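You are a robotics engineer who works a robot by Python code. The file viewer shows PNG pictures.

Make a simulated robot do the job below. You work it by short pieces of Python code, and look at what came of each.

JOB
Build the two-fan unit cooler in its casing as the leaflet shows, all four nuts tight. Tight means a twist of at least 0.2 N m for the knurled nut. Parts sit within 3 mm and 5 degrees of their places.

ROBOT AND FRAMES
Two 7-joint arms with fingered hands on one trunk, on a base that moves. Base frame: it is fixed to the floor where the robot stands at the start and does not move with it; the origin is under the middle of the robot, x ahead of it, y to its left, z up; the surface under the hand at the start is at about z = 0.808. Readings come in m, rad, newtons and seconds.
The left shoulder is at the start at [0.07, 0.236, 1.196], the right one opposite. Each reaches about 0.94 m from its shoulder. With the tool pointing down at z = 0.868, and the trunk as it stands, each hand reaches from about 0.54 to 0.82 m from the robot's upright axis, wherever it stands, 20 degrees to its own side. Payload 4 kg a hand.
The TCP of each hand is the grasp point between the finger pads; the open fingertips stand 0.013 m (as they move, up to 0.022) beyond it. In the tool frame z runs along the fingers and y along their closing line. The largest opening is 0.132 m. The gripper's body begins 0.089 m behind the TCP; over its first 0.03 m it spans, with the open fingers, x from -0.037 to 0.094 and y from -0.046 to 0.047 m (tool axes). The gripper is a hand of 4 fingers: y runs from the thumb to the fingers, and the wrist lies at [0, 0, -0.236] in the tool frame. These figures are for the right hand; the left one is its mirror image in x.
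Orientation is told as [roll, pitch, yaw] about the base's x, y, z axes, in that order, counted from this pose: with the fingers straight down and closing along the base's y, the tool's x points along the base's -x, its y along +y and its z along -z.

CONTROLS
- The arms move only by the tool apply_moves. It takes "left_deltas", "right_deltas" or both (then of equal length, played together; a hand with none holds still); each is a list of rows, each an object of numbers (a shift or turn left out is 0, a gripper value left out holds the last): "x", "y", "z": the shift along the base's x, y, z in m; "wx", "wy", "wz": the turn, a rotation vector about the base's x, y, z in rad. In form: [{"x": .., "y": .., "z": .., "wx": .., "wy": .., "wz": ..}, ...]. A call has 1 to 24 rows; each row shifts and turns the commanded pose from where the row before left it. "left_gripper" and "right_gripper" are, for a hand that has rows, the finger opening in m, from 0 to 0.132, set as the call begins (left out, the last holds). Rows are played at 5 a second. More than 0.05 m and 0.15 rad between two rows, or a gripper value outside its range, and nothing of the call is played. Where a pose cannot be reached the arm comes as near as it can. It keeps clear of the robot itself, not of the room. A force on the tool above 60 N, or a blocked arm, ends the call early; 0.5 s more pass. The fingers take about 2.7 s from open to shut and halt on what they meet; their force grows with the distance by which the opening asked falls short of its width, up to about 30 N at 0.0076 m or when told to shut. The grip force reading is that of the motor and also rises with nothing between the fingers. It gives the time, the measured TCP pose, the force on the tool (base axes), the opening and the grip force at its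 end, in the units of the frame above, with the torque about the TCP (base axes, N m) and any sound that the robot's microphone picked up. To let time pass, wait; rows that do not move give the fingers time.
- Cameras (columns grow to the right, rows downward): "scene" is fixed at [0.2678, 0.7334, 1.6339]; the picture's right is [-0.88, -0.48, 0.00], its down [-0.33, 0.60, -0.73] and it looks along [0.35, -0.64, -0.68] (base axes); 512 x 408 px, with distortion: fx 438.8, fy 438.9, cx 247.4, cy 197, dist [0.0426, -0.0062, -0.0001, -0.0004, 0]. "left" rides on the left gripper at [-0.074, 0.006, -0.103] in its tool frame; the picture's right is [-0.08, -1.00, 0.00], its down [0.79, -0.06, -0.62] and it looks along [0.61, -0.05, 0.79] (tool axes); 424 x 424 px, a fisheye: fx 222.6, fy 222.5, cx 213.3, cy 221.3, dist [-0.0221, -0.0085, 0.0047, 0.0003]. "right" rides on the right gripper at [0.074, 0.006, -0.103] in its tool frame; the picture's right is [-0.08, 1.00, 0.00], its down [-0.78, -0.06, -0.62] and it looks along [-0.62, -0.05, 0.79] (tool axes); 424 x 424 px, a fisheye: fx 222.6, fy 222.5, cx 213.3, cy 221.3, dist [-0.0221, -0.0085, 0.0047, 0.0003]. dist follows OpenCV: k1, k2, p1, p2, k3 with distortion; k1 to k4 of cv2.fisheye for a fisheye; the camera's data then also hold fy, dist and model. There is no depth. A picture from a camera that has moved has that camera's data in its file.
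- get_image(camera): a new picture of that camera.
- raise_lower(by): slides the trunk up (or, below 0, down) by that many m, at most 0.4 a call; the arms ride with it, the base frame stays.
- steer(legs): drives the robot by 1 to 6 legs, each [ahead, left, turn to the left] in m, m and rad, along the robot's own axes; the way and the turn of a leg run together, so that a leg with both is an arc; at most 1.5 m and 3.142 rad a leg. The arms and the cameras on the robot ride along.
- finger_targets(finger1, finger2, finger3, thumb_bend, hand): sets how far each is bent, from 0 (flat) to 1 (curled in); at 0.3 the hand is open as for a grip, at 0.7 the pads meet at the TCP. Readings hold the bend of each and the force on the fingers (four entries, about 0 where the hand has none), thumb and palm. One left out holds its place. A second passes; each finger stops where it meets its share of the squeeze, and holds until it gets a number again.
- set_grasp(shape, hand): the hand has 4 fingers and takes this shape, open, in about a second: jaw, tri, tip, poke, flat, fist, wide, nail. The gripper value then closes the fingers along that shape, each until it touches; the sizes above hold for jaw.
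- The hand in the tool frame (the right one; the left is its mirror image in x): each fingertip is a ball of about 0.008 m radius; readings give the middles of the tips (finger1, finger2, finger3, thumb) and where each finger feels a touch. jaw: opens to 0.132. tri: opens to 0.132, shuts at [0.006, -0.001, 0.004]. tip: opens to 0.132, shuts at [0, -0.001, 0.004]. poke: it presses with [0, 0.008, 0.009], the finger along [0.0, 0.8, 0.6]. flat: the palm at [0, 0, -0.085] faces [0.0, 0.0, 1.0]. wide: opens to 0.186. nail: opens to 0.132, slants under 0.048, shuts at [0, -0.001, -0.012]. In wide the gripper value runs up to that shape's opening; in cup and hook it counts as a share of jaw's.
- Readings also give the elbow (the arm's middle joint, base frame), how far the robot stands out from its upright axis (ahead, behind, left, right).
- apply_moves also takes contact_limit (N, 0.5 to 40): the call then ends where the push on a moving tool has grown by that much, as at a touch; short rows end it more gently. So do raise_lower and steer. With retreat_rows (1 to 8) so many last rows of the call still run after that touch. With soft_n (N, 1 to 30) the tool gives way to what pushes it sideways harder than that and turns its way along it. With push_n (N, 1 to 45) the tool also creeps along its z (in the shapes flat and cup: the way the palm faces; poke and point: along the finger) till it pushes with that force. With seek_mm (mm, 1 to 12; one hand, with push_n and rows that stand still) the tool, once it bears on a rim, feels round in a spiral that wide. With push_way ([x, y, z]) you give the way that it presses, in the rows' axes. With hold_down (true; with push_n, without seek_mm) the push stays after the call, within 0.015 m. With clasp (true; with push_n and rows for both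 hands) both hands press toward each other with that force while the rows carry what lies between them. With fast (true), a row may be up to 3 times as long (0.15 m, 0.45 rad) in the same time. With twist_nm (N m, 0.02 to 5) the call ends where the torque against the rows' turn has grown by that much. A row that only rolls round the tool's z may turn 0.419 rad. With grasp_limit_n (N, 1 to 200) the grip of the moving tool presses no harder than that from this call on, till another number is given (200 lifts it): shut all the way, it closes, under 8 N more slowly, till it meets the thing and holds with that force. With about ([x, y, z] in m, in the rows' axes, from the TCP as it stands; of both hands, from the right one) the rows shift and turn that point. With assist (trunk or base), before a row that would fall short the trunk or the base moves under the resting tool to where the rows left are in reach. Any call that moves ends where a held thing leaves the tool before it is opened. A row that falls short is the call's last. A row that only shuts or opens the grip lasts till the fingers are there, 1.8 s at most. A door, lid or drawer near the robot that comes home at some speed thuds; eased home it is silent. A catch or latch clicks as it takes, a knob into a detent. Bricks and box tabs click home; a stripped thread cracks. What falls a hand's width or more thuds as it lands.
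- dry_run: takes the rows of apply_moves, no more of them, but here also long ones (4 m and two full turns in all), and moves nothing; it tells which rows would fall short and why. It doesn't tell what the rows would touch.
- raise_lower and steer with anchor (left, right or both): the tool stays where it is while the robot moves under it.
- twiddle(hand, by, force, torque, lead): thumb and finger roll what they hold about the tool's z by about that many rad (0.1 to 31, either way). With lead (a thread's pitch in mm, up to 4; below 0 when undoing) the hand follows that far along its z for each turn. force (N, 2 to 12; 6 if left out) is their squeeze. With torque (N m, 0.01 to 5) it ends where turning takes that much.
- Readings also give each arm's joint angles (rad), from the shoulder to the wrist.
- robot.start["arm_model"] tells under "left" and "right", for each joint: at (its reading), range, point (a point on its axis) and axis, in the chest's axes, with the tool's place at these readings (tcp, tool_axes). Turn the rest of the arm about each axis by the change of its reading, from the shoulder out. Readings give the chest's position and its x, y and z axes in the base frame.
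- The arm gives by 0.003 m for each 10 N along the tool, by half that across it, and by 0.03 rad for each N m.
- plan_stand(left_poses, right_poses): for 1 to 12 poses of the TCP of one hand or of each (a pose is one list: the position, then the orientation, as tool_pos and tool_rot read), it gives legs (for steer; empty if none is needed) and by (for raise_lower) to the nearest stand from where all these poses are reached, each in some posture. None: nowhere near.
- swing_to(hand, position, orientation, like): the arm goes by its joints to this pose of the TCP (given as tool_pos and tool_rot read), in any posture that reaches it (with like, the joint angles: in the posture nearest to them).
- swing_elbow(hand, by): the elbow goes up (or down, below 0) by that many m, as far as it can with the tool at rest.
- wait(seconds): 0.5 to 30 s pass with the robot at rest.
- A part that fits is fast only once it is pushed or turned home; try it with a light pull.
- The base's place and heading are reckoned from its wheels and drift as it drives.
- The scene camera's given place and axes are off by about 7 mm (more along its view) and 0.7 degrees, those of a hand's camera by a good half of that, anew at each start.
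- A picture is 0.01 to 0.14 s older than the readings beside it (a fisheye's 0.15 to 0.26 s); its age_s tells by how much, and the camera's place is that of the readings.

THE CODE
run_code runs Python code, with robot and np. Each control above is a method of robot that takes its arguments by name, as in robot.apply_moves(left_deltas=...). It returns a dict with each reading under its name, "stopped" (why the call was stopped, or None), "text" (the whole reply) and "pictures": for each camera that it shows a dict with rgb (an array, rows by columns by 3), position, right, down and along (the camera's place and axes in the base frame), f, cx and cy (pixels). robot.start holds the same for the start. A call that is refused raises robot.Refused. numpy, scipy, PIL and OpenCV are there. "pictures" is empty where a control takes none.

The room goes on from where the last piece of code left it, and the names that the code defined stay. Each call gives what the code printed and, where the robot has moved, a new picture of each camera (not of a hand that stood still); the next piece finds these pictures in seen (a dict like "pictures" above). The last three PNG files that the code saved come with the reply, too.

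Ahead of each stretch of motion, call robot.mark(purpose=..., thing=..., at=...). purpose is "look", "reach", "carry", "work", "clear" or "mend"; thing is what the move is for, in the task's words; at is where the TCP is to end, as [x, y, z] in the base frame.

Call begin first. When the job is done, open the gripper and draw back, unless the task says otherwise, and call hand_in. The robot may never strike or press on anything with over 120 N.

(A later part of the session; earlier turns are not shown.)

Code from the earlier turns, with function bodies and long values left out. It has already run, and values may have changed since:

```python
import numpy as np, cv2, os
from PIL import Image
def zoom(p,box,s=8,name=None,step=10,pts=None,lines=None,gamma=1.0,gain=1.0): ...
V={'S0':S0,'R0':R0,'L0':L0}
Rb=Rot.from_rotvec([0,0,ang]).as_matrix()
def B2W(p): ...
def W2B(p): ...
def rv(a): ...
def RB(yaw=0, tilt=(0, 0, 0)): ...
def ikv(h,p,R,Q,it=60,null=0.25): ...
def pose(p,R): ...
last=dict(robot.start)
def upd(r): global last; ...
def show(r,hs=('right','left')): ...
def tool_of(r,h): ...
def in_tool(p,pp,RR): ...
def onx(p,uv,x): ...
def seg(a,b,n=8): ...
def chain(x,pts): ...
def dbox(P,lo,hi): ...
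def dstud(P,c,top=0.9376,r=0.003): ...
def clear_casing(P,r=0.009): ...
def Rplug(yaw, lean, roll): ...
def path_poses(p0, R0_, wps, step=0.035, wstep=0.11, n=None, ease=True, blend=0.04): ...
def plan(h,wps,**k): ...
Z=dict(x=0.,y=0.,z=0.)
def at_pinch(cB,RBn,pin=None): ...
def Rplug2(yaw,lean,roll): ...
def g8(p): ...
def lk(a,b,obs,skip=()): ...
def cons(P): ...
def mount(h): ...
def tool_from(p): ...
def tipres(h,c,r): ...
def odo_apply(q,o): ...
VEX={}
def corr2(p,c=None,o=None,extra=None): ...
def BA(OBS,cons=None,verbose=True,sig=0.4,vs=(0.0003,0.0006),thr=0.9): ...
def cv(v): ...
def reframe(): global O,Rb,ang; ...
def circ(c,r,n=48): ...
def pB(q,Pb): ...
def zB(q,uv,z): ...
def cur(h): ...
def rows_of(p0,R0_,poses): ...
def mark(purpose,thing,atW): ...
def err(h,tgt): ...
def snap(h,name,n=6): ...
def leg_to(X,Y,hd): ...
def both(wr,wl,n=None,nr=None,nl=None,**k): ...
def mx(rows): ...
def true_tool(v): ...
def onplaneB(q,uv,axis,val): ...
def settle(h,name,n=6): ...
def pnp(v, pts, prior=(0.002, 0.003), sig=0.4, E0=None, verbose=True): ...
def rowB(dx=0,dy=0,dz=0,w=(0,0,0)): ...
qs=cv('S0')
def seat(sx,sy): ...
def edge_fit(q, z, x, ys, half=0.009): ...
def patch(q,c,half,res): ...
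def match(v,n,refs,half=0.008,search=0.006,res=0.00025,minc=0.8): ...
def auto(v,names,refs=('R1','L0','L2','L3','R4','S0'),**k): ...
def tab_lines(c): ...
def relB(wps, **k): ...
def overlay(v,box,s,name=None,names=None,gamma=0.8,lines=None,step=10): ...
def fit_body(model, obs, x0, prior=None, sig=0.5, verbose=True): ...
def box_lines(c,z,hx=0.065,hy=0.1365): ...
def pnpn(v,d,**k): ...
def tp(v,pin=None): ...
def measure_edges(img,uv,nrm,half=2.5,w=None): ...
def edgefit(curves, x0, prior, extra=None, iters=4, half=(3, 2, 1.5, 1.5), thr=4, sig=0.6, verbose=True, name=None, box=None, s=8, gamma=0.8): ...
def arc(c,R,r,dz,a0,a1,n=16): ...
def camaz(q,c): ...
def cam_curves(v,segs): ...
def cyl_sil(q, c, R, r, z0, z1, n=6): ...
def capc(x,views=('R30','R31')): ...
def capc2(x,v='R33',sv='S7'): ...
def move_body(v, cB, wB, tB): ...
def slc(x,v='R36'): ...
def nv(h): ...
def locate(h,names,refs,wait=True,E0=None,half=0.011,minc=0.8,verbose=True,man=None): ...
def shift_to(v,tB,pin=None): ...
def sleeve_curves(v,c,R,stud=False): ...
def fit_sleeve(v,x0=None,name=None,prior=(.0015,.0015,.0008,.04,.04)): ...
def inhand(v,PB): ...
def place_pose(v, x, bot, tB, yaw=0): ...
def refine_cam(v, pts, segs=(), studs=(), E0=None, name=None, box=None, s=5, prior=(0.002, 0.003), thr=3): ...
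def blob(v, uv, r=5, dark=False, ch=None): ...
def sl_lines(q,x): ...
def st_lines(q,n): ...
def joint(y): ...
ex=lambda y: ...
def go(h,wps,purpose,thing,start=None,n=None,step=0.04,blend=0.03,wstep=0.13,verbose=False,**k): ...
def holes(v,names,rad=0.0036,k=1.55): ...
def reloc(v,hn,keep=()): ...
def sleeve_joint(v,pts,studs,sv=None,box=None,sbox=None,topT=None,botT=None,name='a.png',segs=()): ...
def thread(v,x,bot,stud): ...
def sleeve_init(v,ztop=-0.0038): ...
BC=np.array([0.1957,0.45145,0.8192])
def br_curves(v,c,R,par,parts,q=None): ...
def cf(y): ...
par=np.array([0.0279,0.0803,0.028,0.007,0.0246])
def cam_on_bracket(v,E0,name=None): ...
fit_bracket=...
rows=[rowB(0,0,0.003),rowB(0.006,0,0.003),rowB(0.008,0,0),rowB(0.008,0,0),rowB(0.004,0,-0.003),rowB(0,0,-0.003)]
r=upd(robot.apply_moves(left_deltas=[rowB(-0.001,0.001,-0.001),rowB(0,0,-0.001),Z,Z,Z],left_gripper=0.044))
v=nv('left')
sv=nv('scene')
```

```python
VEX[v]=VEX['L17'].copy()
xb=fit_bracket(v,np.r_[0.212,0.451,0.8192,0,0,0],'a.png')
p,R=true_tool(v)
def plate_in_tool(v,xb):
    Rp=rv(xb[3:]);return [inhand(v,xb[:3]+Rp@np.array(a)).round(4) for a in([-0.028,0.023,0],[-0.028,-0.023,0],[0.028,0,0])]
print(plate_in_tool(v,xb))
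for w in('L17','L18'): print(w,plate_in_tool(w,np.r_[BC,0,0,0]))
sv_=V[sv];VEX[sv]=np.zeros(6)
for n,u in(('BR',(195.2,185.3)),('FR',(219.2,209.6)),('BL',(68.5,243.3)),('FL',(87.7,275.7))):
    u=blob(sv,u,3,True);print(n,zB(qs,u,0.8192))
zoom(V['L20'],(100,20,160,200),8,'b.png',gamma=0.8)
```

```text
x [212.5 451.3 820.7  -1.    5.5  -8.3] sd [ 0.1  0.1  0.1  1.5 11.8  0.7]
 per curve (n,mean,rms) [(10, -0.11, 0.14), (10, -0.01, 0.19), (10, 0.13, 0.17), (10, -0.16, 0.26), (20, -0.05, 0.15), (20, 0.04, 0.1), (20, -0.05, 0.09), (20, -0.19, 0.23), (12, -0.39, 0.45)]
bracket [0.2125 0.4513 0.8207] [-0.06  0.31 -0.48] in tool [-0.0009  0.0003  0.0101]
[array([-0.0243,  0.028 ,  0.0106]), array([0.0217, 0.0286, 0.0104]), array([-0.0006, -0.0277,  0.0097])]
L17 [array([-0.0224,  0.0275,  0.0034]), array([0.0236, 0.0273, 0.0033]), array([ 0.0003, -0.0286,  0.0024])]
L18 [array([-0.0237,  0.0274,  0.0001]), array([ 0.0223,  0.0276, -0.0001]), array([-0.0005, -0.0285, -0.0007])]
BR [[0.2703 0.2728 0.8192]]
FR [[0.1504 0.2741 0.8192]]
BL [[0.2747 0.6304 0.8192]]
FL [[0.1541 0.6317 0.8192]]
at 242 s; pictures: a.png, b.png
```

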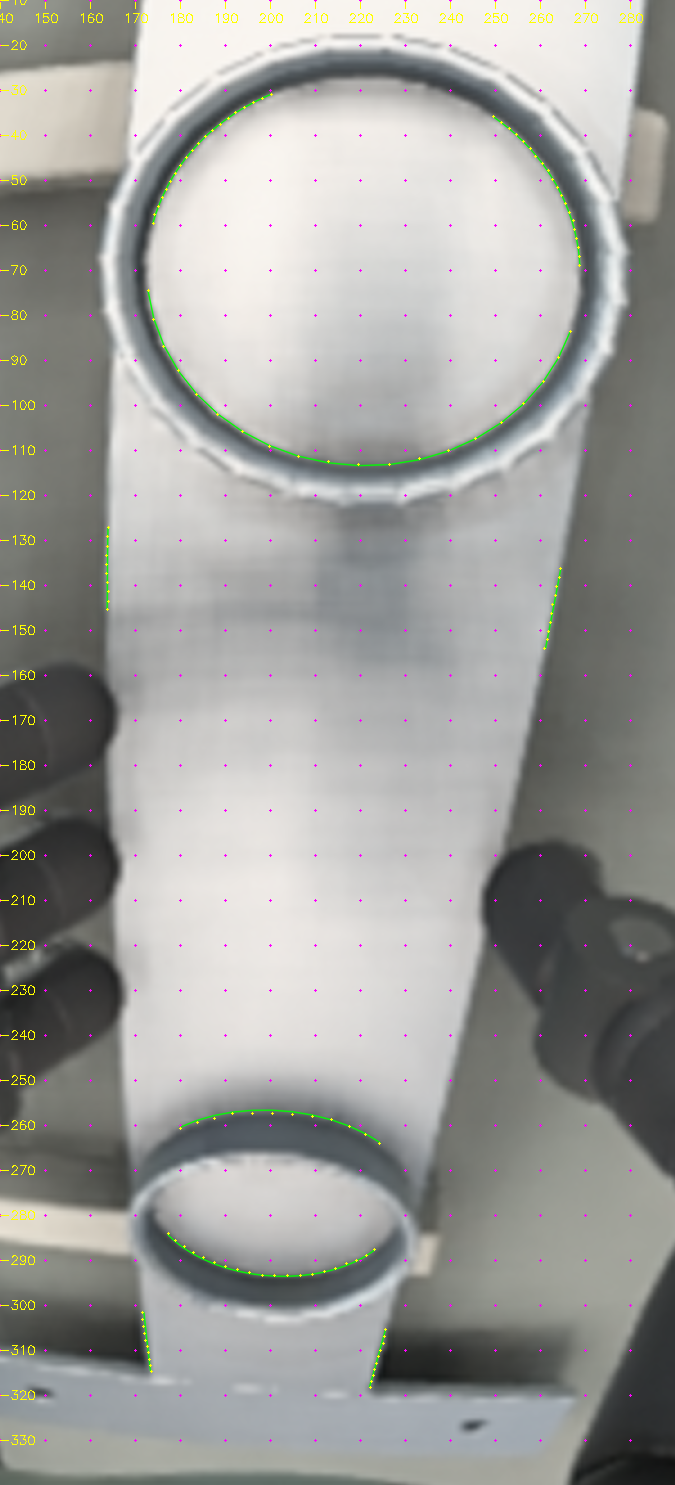

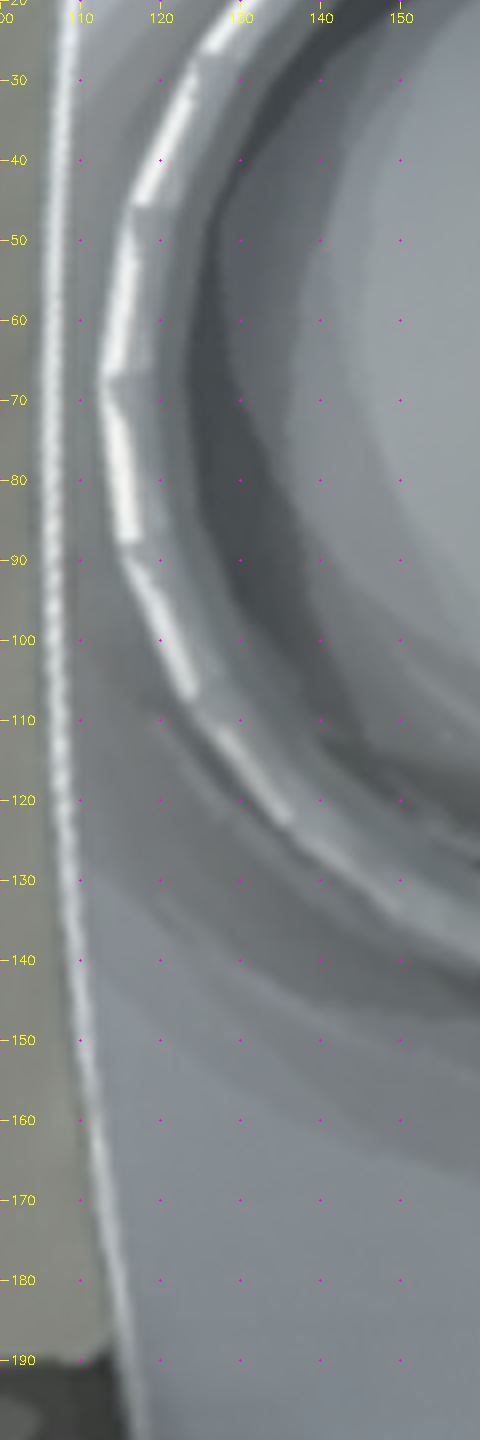

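```python
rows=[rowB(-0.0005,0.0003,0),rowB(-0.0005,0.0003,-0.002,(0,0.004,-0.008)),rowB(0,0,-0.002),rowB(0,0,-0.001)]
d=robot.dry_run(left_deltas=rows)['text'];print(d[:300])
if d.startswith('every row'):
    r=upd(robot.apply_moves(left_deltas=rows,left_gripper=0.063));show(r,('left',))
    v=nv('left');settle('left',v);VEX[v]=VEX['L17'].copy()
    xb=fit_bracket(v,np.r_[0.212,0.451,0.8202,0,0,-0.008],'a.png');print(plate_in_tool(v,xb),last['left_fingertips'])
```

```text
every row is in reach
left fingertips at the last pose, as now bent (base frame): [[0.839, 0.214, 0.818], [0.83, 0.193, 0.818], [0.819, 0.173, 0.818], [0.89, 0.165, 0.819]]
t 243.8 stopped: None
  left B [0.2092 0.4494 0.8238] rpyB [ 1.26  0.07 89.64] F [0.5, 0.1, -1.2] T [-0.03, 0.02, 0.03] open 0.0633 gf 0.1
     q [1.436, 0.229, -2.538, 0.356, -0.939, 0.834, -1.206] bend [0.51, 0.51, 0.51, 0.5] ff [0.0, 0.0, 0.0, 0.0, 0.0, 0.0]
  | left joints allow a turn about the tool's z of: [1.745, -4.189]
x [211.3 451.6 820.2  -0.5   7.1  -8.4] sd [ 0.1  0.1  0.1  1.4 11.4  0.7]
 per curve (n,mean,rms) [(10, -0.1, 0.15), (10, -0.0, 0.21), (10, 0.11, 0.17), (10, -0.11, 0.16), (20, -0.06, 0.15), (20, 0.04, 0.12), (20, -0.05, 0.12), (20, -0.2, 0.23), (12, -0.41, 0.44)]
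bracket [0.2113 0.4516 0.8202] [-0.03  0.41 -0.48] in tool [-0.0019 -0.001   0.0039]
[array([-0.025 ,  0.0269,  0.0045]), array([0.021 , 0.0271, 0.0043]), array([-0.0018, -0.029 ,  0.0035])] [[-0.0226, 0.0387, 0.0054], [0.0, 0.0386, 0.0044], [0.0237, 0.0391, 0.0052], [-0.0005, -0.0424, 0.0026]]
at 244 s; pictures: scene, left, a.png
```

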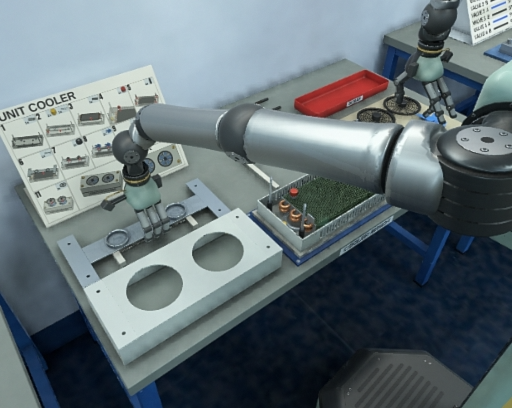

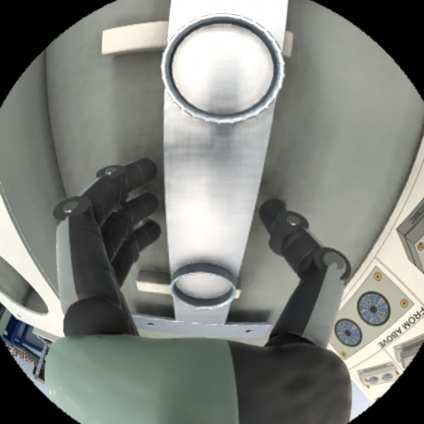

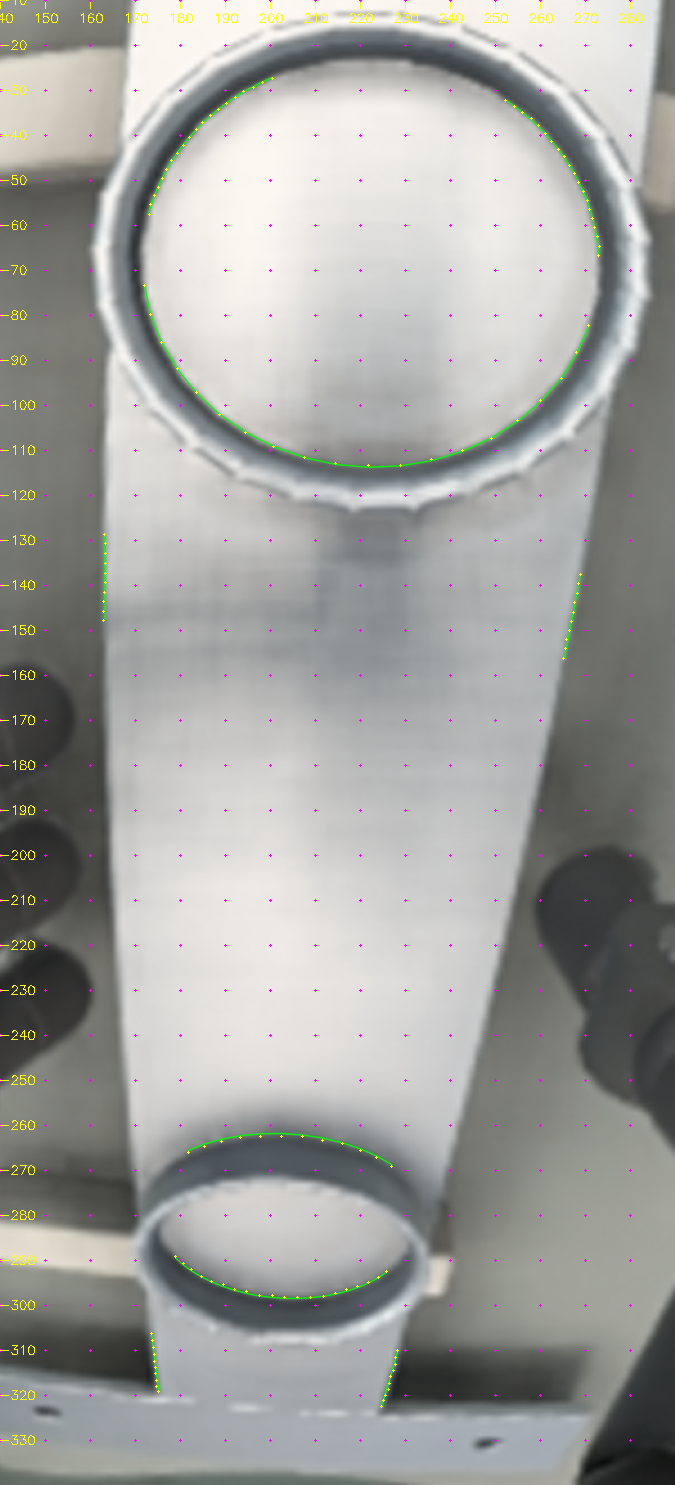

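```python
r=upd(robot.apply_moves(left_deltas=[rowB(0,0.001,0.001)]+[Z]*4,left_gripper=0.0,grasp_limit_n=7));show(r,('left',))
v=nv('left');settle('left',v);VEX[v]=VEX['L17'].copy();show({'time':0},('left',))
xb=fit_bracket(v,np.r_[0.212,0.451,0.8202,0,0,-0.008],'a.png');print(plate_in_tool(v,xb),last['left_fingertips'],last['left_touch'])
zoom(V[v],(60,130,350,340),5,'b.png',gamma=0.8)
```

```text
t 245.8 stopped: None
  left B [0.2098 0.4512 0.8243] rpyB [ 1.13  0.06 89.67] F [0.1, -0.6, -0.9] T [-0.02, -0.04, -0.01] open 0.0526 gf 6.6
     q [1.438, 0.229, -2.541, 0.356, -0.937, 0.836, -1.206] bend [0.55, 0.55, 0.55, 0.54] ff [2.1, 2.1, 2.1, 0.0, 6.3, 0.0]
  | left_mean force: [-0.12, 0.04, 0.2] | left_touch: [[-0.0227, 0.0273, 0.0046], [-0.0002, 0.0267, 0.0054], [0.0236, 0.0266, 0.0052], [0.0001, -0.0286, 0.0042]] | right_mean force: [-0.29, 0.02, 0.28] | left joints allow a turn about the tool's z of: [1.745, -4.189]
t 0 stopped: None
  left B [0.2098 0.4512 0.8244] rpyB [ 1.12  0.07 89.68] F [0.0, 0.6, -0.1] T [0.01, 0.02, -0.01] open 0.0523 gf 6.8
     q [1.438, 0.229, -2.539, 0.356, -0.937, 0.836, -1.208] bend [0.55, 0.55, 0.55, 0.54] ff [2.2, 2.2, 2.2, 0.1, 6.3, 0.1]
  | 
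x [211.7 452.2 819.9   0.4   4.5  -7.7] sd [ 0.1  0.1  0.1  1.4 11.7  0.7]
 per curve (n,mean,rms) [(10, -0.05, 0.1), (10, -0.03, 0.13), (10, 0.15, 0.2), (10, -0.12, 0.16), (20, -0.07, 0.15), (20, 0.02, 0.12), (20, -0.05, 0.12), (20, -0.21, 0.22), (12, -0.39, 0.4)]
bracket [0.2117 0.4522 0.8199] [ 0.02  0.26 -0.44] in tool [-0.0007 -0.0009  0.0047]
[array([-0.0238,  0.027 ,  0.0052]), array([0.0222, 0.0272, 0.005 ]), array([-0.0005, -0.0289,  0.0042])] [[-0.0224, 0.0342, 0.0055], [-0.0003, 0.0338, 0.0047], [0.023, 0.0348, 0.0049], [0.0, -0.0355, 0.0028]] [[-0.0236, 0.0271, 0.0055], [0.0003, 0.027, 0.0054], [0.0228, 0.0273, 0.0051], [-0.0001, -0.029, 0.0041]]
at 246 s; pictures: scene, left, a.png, b.png
```

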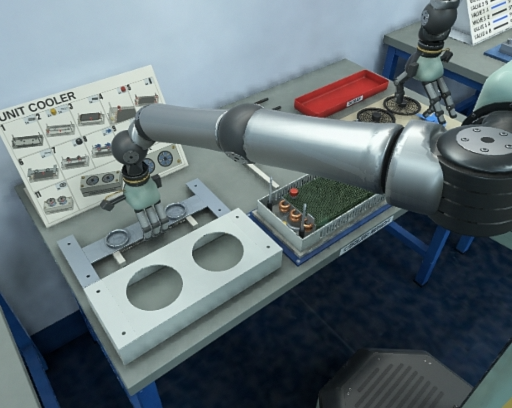

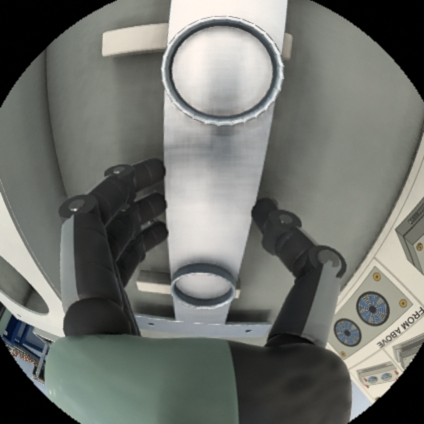

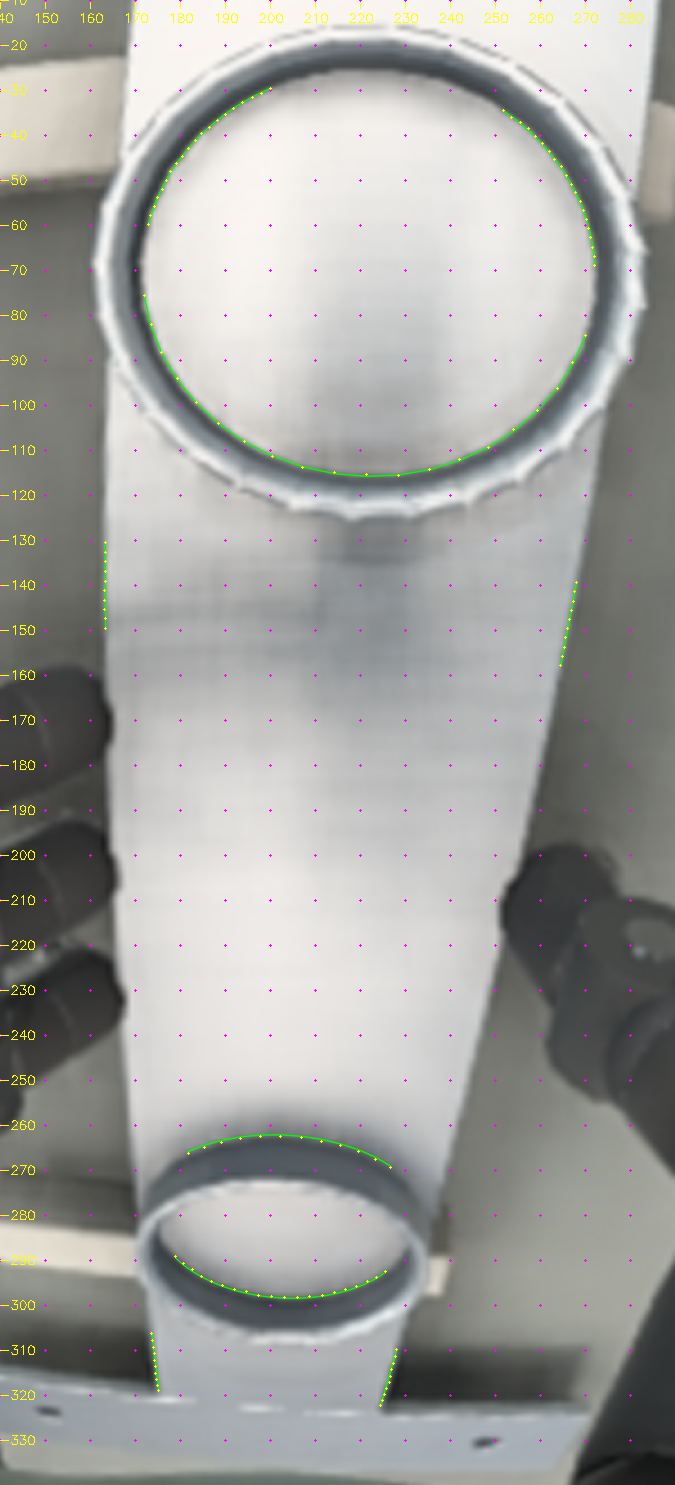

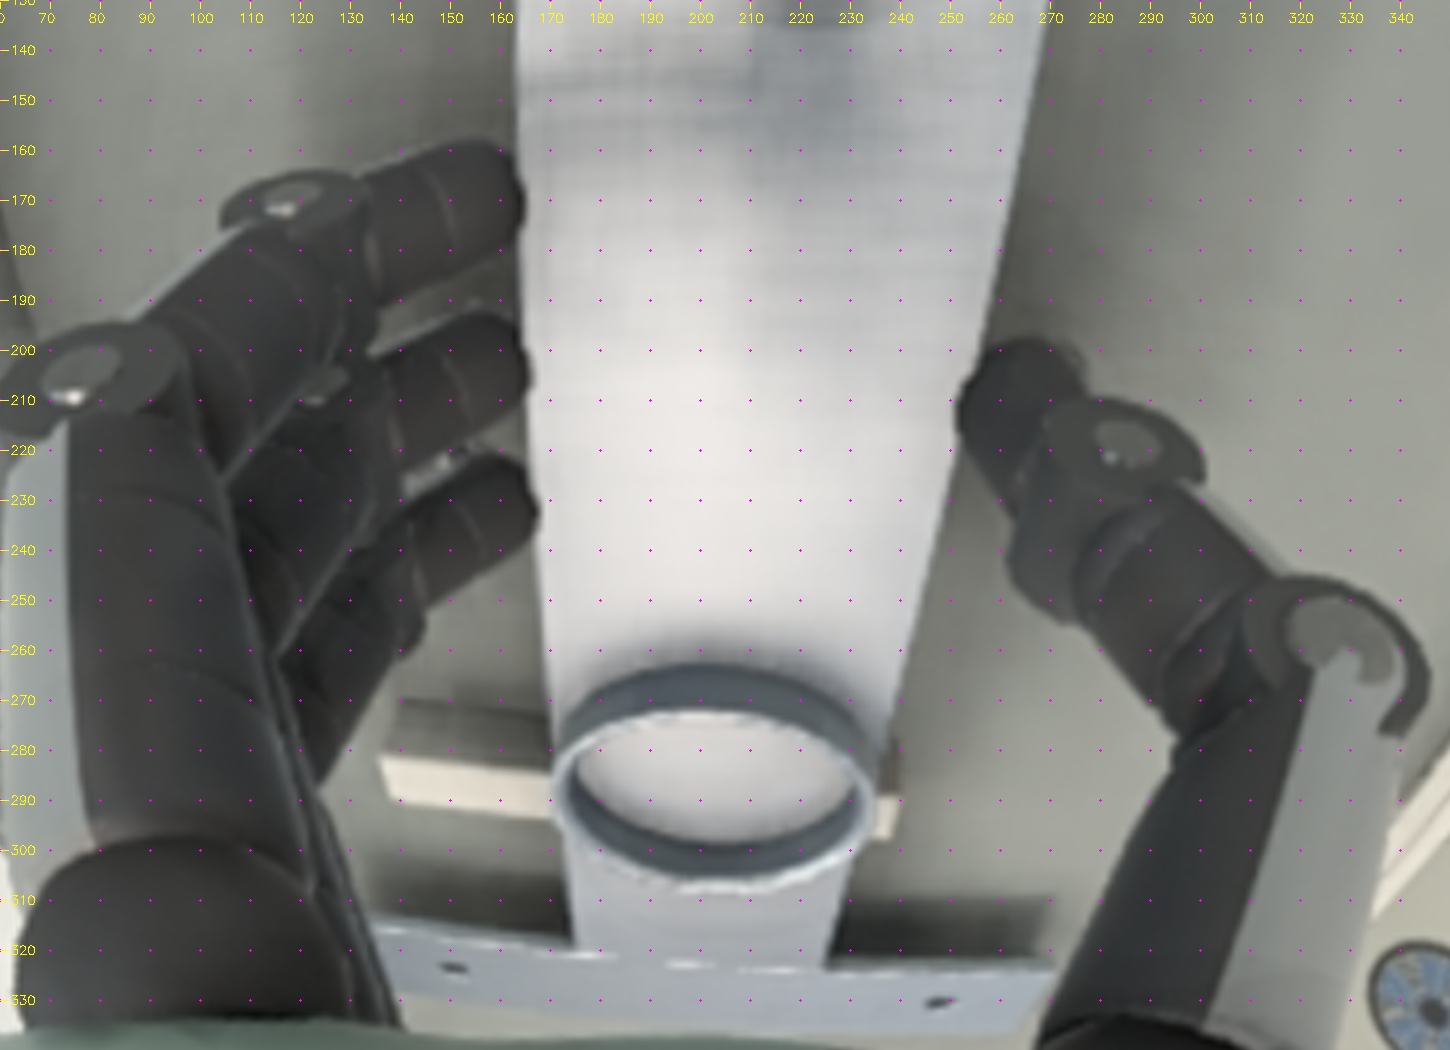

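```python
mark('carry','bracket',B2W(np.array([0,0,0.867])))
r=upd(robot.apply_moves(left_deltas=[Z,Z,rowB(0,0,0.002),rowB(-0.001,0,0.004),rowB(-0.002,0,0.006),Z,Z],grasp_limit_n=12));show(r,('left',))
v=nv('left');settle('left',v);VEX[v]=VEX['L17'].copy();show({'time':0},('left',))
xb=fit_bracket(v,np.r_[0.209,0.452,0.831,0,0,-0.008],'a.png');print(plate_in_tool(v,xb),last['left_fingertips'],last['left_touch'])
zoom(V[v],(60,130,350,340),5,'b.png',gamma=0.8)
```

```text
t 248.0 stopped: stopped in row 7 (left hand): the held thing left the tool; the commanded pose is now the measured one
  left B [0.208  0.4519 0.8365] rpyB [ 1.23  0.01 89.59] F [0.0, 0.4, -0.3] T [0.04, -0.02, 0.0] open 0.0266 gf 0.1
     q [1.463, 0.248, -2.457, 0.37, -1.03, 0.775, -1.292] bend [0.62, 0.61, 0.62, 0.62] ff [0.0, 0.0, 0.0, 0.0, 0.0, 0.0]
  | left_mean force: [-0.74, 0.06, -0.96] | right_mean force: [-0.98, -0.25, -0.39] | left joints allow a turn about the tool's z of: [1.92, -4.363] | stopped in row 7 (left hand): the held thing left the tool; the commanded pose is now the measured one
t 0 stopped: None
  left B [0.208  0.4518 0.8363] rpyB [ 1.24  0.03 89.59] F [-0.5, 0.2, -0.1] T [0.02, 0.01, 0.03] open 0.0126 gf 0.0
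     q [1.461, 0.248, -2.457, 0.37, -1.03, 0.777, -1.292] bend [0.66, 0.66, 0.66, 0.67] ff [0.0, 0.0, 0.0, 0.0, 0.0, 0.0]
  | 
x [211.7 451.9 829.1   4.5  45.7   0.4] sd [ 0.1  0.2  0.2  3.2 18.   1.5]
 per curve (n,mean,rms) [(0, 0.0, 0.0), (0, 0.0, 0.0), (8, -0.28, 0.32), (0, 0.0, 0.0), (11, -0.13, 0.91), (13, -0.04, 0.78), (8, 0.09, 0.65), (14, -0.1, 0.92), (12, -0.27, 0.44)]
bracket [0.2117 0.4519 0.8291] [0.26 2.62 0.02] in tool [ 0.0003 -0.0028  0.0074]
[array([-0.0226,  0.0253,  0.0067]), array([0.0234, 0.0251, 0.0067]), array([ 0.0002, -0.0308,  0.008 ])] [[-0.0234, 0.0147, 0.0053], [-0.0002, 0.0149, 0.0046], [0.0229, 0.0142, 0.0049], [-0.0005, -0.0151, 0.004]] [[-0.0236, 0.0271, 0.0055], [0.0003, 0.027, 0.0054], [0.0228, 0.0273, 0.0051], [-0.0001, -0.029, 0.0041]]
at 249 s; pictures: scene, left, a.png, b.png
```

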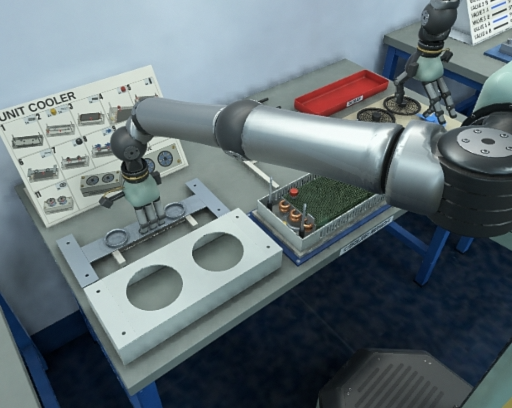

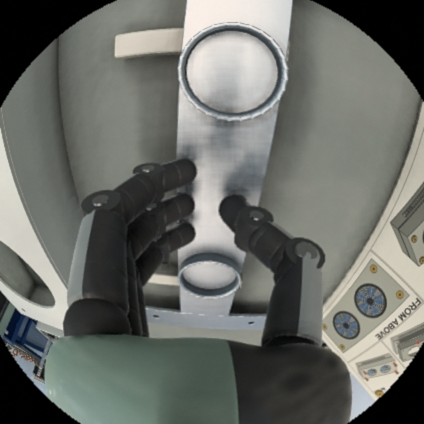

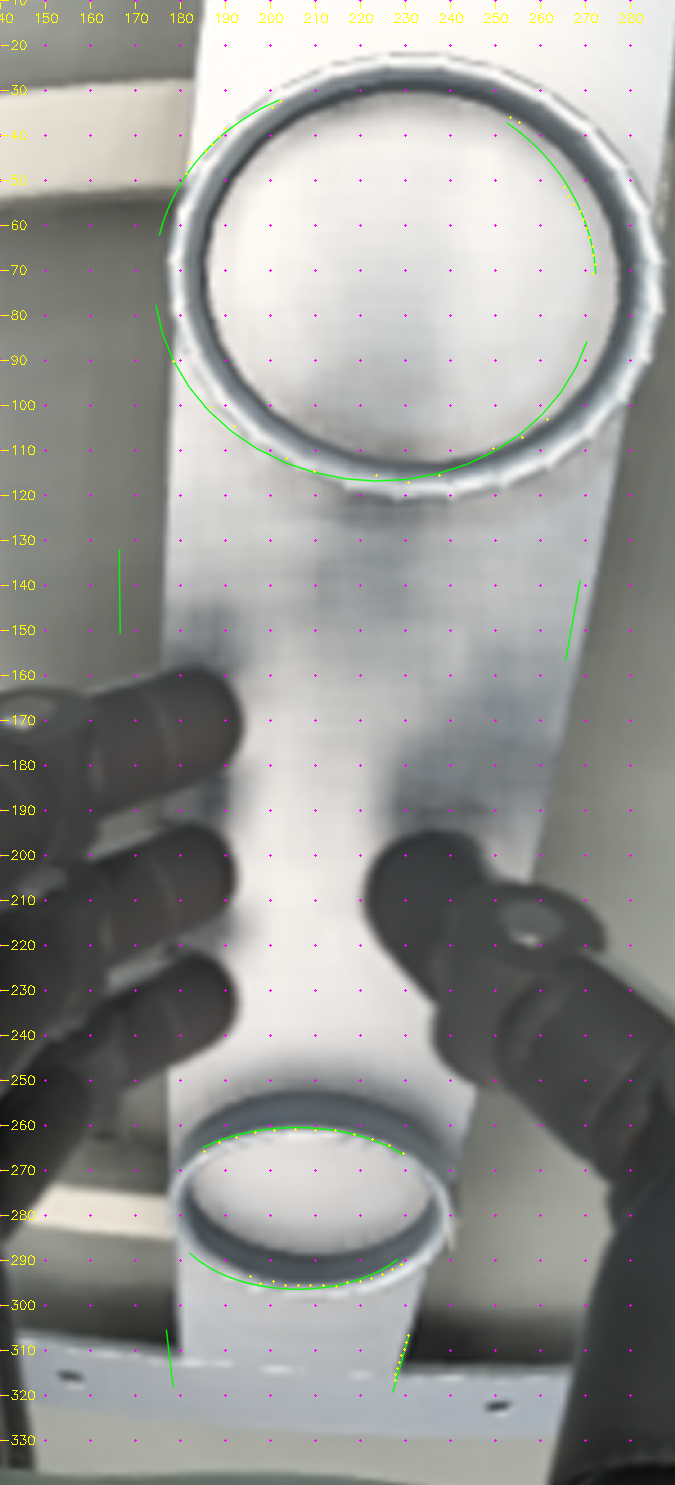

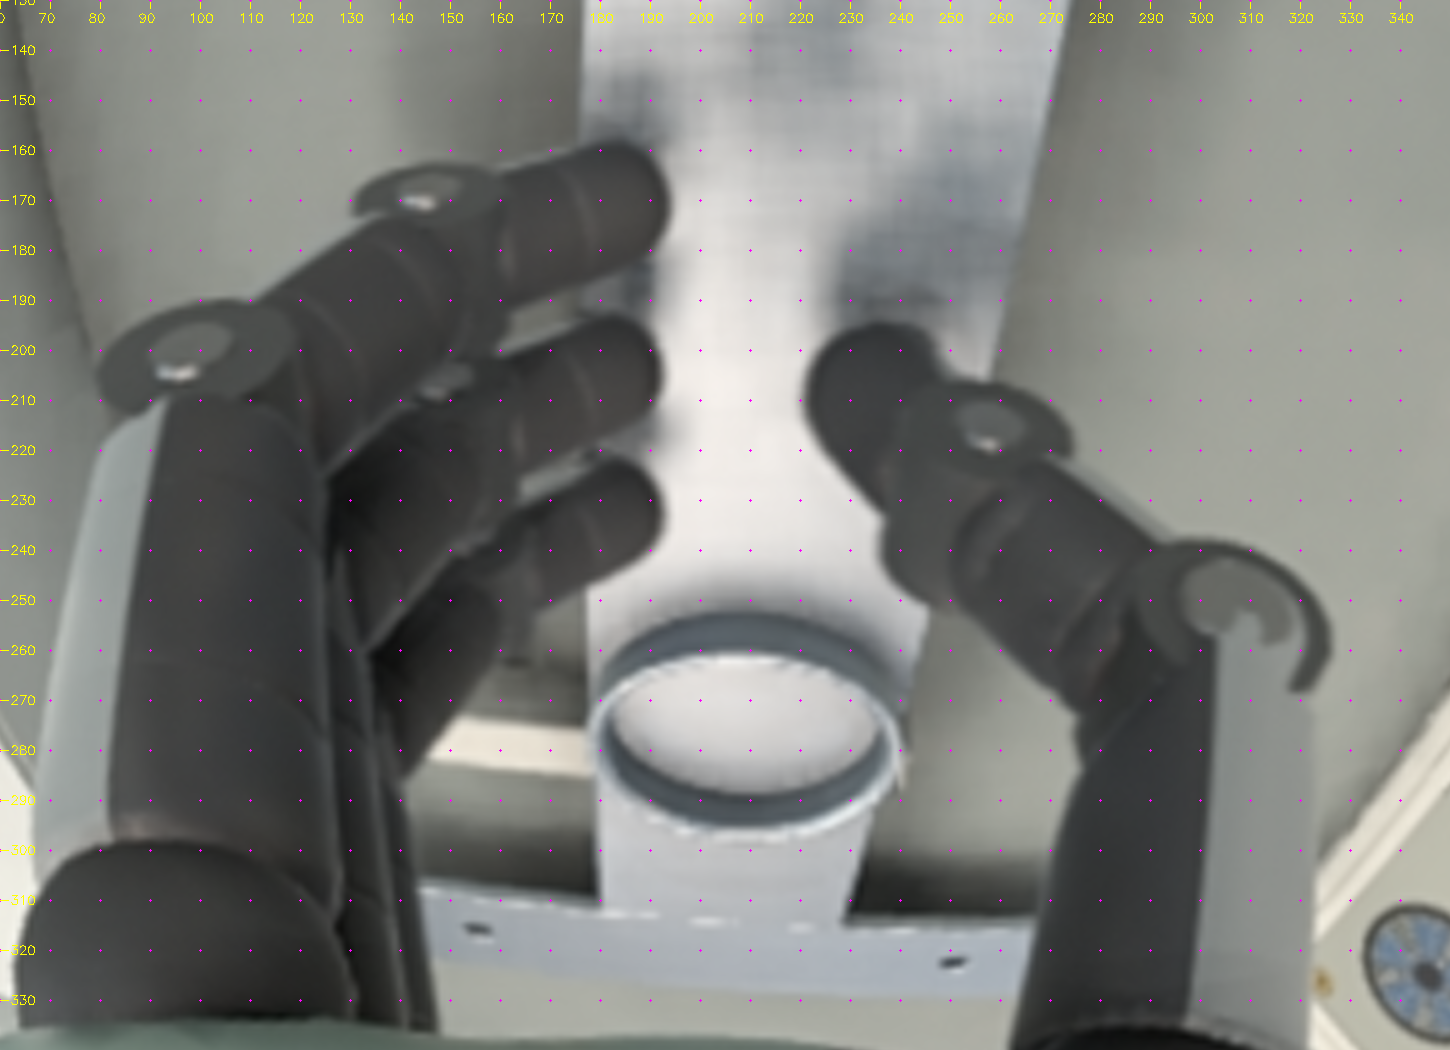

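```python
BP2=[('spine',0.035,0.046),('spine',-0.155,-0.125),('ringbot',1,-170,-10),('ringbot',1,10,60),('ringbot',1,120,170),('ringbot',-1,-150,-30)]
xb=fit_bracket(v,np.r_[0.2155,0.452,0.8195,0,0,-0.002],'a.png',BP2);print(plate_in_tool(v,xb))
p,R=true_tool(v)
for tilt,off in((2.3,0.0),(2.3,0.004),(2.3,0.007),(1.8,0.004)):
    Rg=Rb.T@RB(90+np.degrees(xb[5]),(0,tilt,0));g=at_pinch(xb[:3]-[off,0,0],Rg,np.array([0,-0.001,0.0021]))
    print(tilt,off,W2B(g[0]),robot.dry_run(left_deltas=rows_of(p,R,path_poses(p,R,[g],n=3)))['text'][:150])
print(np.degrees(xb[3:]))
```

```text
x [215.1 453.2 819.9   0.3  -3.1 -13.6] sd [ 0.1  0.1  0.1  1.7 15.1  0.8]
 per curve (n,mean,rms) [(10, -0.09, 0.1), (10, -0.14, 0.21), (10, 0.12, 0.19), (10, -0.03, 0.1), (20, -0.01, 0.15), (20, 0.06, 0.11), (20, -0.06, 0.14), (20, -0.02, 0.11)]
bracket [0.2151 0.4532 0.8199] [ 0.02 -0.18 -0.78] in tool [-0.0009 -0.0064  0.0166]
[array([-0.0242,  0.0214,  0.0174]), array([0.0218, 0.0218, 0.0172]), array([-0.0007, -0.0344,  0.0158])]
2.3 0.0 [0.2142 0.4532 0.822 ] left hand would fall short: row 2 (row 2: joint 3 at its end (1 is at the shoulder); short by 0.005 m and 0.017 rad; another posture of the arm reache
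2.3 0.004 [0.2102 0.4532 0.822 ] left hand would fall short: row 3 (row 3: joint 3 at its end (1 is at the shoulder); short by 0.005 m and 0.017 rad; another posture of the arm reache
2.3 0.007 [0.2072 0.4532 0.822 ] every row is in reach
left fingertips at the last pose, as now bent (base frame): [[0.856, 0.208, 0.816], [0.846, 0.187, 0.816], [0.837, 0.166, 0.816]
1.8 0.004 [0.2102 0.4532 0.822 ] every row is in reach
left fingertips at the last pose, as now bent (base frame): [[0.859, 0.207, 0.816], [0.849, 0.186, 0.816], [0.84, 0.165, 0.816],
[ 0.0191 -0.1757 -0.7787]
at 249 s; pictures: scene, a.png
```

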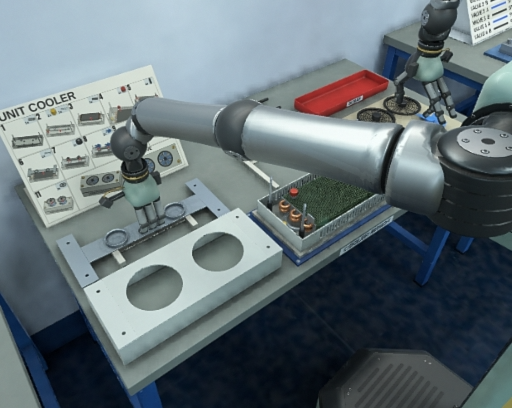

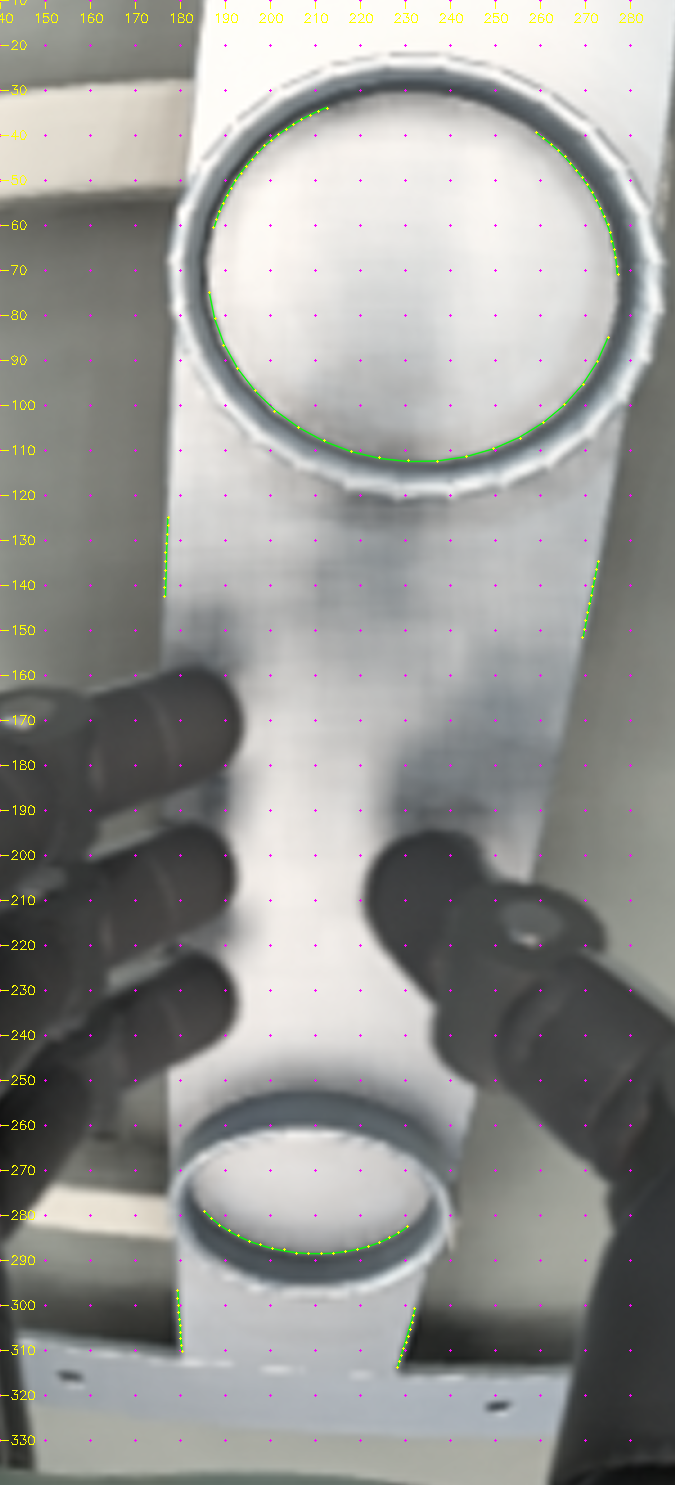

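```python
Rg=Rb.T@RB(90+np.degrees(xb[5]),(0,2.1,0));g=at_pinch(xb[:3]-[0.007,0,0],Rg,np.array([0,-0.001,0.0025]))
rows=[Z]*6+rows_of(p,R,path_poses(p,R,[g],n=4))
mark('mend','bracket',g[0])
r=upd(robot.apply_moves(left_deltas=rows,left_gripper=0.078,contact_limit=4));show(r,('left',))
v=nv('left');settle('left',v);VEX[v]=VEX['L17'].copy()
xb=fit_bracket(v,xb,'a.png',BP2);print(plate_in_tool(v,xb),last['left_fingertips'])
```

```text
t 252.5 stopped: None
  left B [0.2039 0.4518 0.822 ] rpyB [ 1.64  0.36 89.12] F [-0.2, 0.8, 0.2] T [0.01, 0.01, 0.0] open 0.0774 gf 0.1
     q [1.431, 0.232, -2.532, 0.344, -0.958, 0.843, -1.243] bend [0.47, 0.47, 0.47, 0.47] ff [0.0, 0.1, 0.0, 0.0, 0.0, 0.0]
  | left joints allow a turn about the tool's z of: [1.745, -4.189]
x [213.6 451.5 819.8  -0.9  -7.  -12.4] sd [ 0.1  0.1  0.1  1.5 14.2  0.8]
 per curve (n,mean,rms) [(10, -0.07, 0.09), (10, 0.01, 0.12), (10, 0.23, 0.26), (10, -0.18, 0.31), (20, 0.05, 0.18), (20, 0.05, 0.09), (20, -0.04, 0.14), (20, -0.07, 0.16)]
bracket [0.2136 0.4515 0.8198] [-0.05 -0.4  -0.71] in tool [ 0.0004 -0.0086  0.002 ]
[array([-0.0226,  0.0194,  0.003 ]), array([0.0234, 0.0193, 0.003 ]), array([ 0.0004, -0.0366,  0.001 ])] [[-0.0229, 0.0464, 0.0051], [-0.0004, 0.0476, 0.0052], [0.023, 0.0468, 0.0047], [-0.0004, -0.0486, 0.0034]]
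at 253 s; pictures: scene, left, a.png
```

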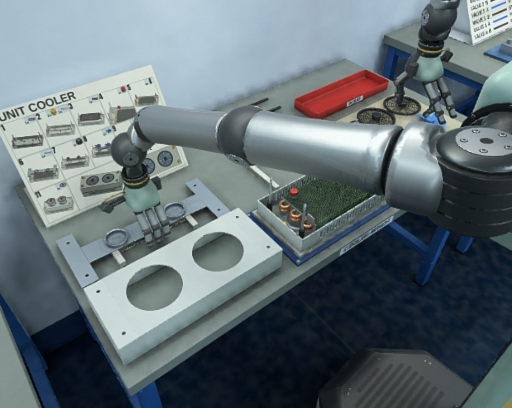

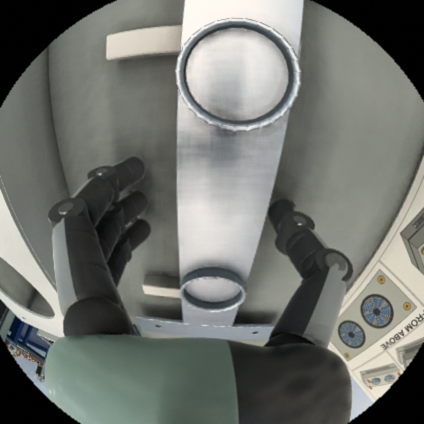

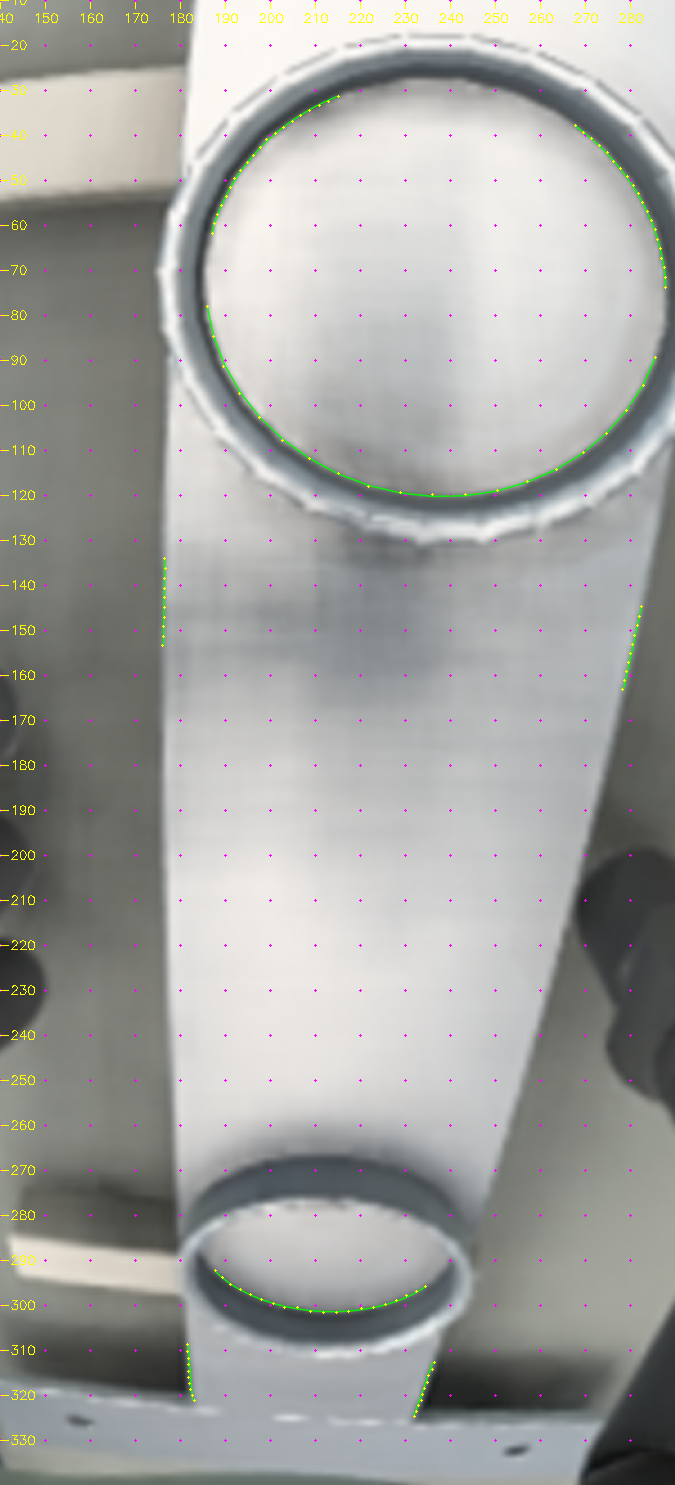

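```python
r=upd(robot.apply_moves(left_deltas=[Z]*6,left_gripper=0.0,grasp_limit_n=9));show(r,('left',))
v=nv('left');settle('left',v);VEX[v]=VEX['L17'].copy();show({'time':0},('left',))
def fit_bracket2(v,x0,name=None):
    best=None
    for dx in(0,-0.003,-0.006,0.003,-0.009):
        y0=np.array(x0,float);y0[0]+=dx
        y=edgefit(lambda x:br_curves(v,x[:3],rv(x[3:]),par,BP2),y0,[.003]*3+[.03]*3,half=(4,3,2,1.5,1.5),iters=5,verbose=False)
        sc=0
        for c in br_curves(v,y[:3],rv(y[3:]),par,BP2):
            uv=c[1];d=np.gradient(uv,axis=0);d/=np.linalg.norm(d,axis=1)[:,None];o,g_=measure_edges(np.asarray(V[v]['rgb'],float),uv,np.stack([d[:,1],-d[:,0]],1),1.0);sc+=((g_>4)&(np.abs(o)<0.6)).sum()
        if best is None or sc>best[0]: best=(sc,y)
        if sc>110: break
    print('score',best[0]);return fit_bracket(v,best[1],name,BP2)
xb=fit_bracket2(v,xb,'a.png');print(plate_in_tool(v,xb),last['left_fingertips'],last['left_touch'])
zoom(V[v],(60,130,350,340),5,'b.png',gamma=0.8)
```

```text
t 256.4 stopped: None
  left B [0.2039 0.4517 0.8217] rpyB [ 1.68  0.39 89.12] F [0.5, -1.2, 0.1] T [0.01, -0.01, 0.03] open 0.0504 gf 8.4
     q [1.429, 0.232, -2.534, 0.342, -0.956, 0.845, -1.243] bend [0.6, 0.6, 0.6, 0.49] ff [2.8, 2.9, 2.8, 0.0, 9.0, 0.1]
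  | left_mean force: [0.21, -0.12, 0.1] | left_touch: [[-0.0226, 0.0189, 0.0057], [0.0002, 0.0179, 0.0046], [0.0231, 0.018, 0.0055], [-0.0003, -0.0379, 0.0042]] | right_mean force: [0.03, -0.06, -0.04] | left joints allow a turn about the tool's z of: [1.745, -4.189]
t 0 stopped: None
  left B [0.2039 0.4517 0.8217] rpyB [ 1.68  0.39 89.12] F [1.3, 0.2, 1.1] T [0.01, 0.01, 0.04] open 0.0504 gf 9.2
     q [1.429, 0.23, -2.534, 0.342, -0.956, 0.845, -1.243] bend [0.6, 0.6, 0.6, 0.49] ff [2.8, 2.8, 2.9, 0.0, 9.0, 0.0]
  | 
score 120
x [214.5 451.6 819.8  -0.2 -12.5 -11.2] sd [ 0.1  0.1  0.1  1.4 14.   0.8]
 per curve (n,mean,rms) [(10, -0.01, 0.1), (10, -0.14, 0.28), (10, 0.21, 0.23), (10, -0.13, 0.13), (20, 0.0, 0.13), (20, 0.02, 0.12), (20, -0.05, 0.13), (20, -0.07, 0.16)]
bracket [0.2145 0.4516 0.8198] [-0.01 -0.72 -0.64] in tool [ 0.0003 -0.0096  0.0018]
[array([-0.0226,  0.0184,  0.0029]), array([0.0234, 0.0184, 0.003 ]), array([ 0.0003, -0.0376,  0.0006])] [[-0.023, 0.0244, 0.0052], [-0.0004, 0.0248, 0.006], [0.0229, 0.0246, 0.004], [0.0002, -0.0451, 0.0026]] [[-0.0227, 0.0193, 0.0052], [0.0005, 0.0183, 0.0048], [0.023, 0.0177, 0.0048], [-0.0003, -0.0381, 0.0041]]
at 257 s; pictures: scene, left, a.png, b.png
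```

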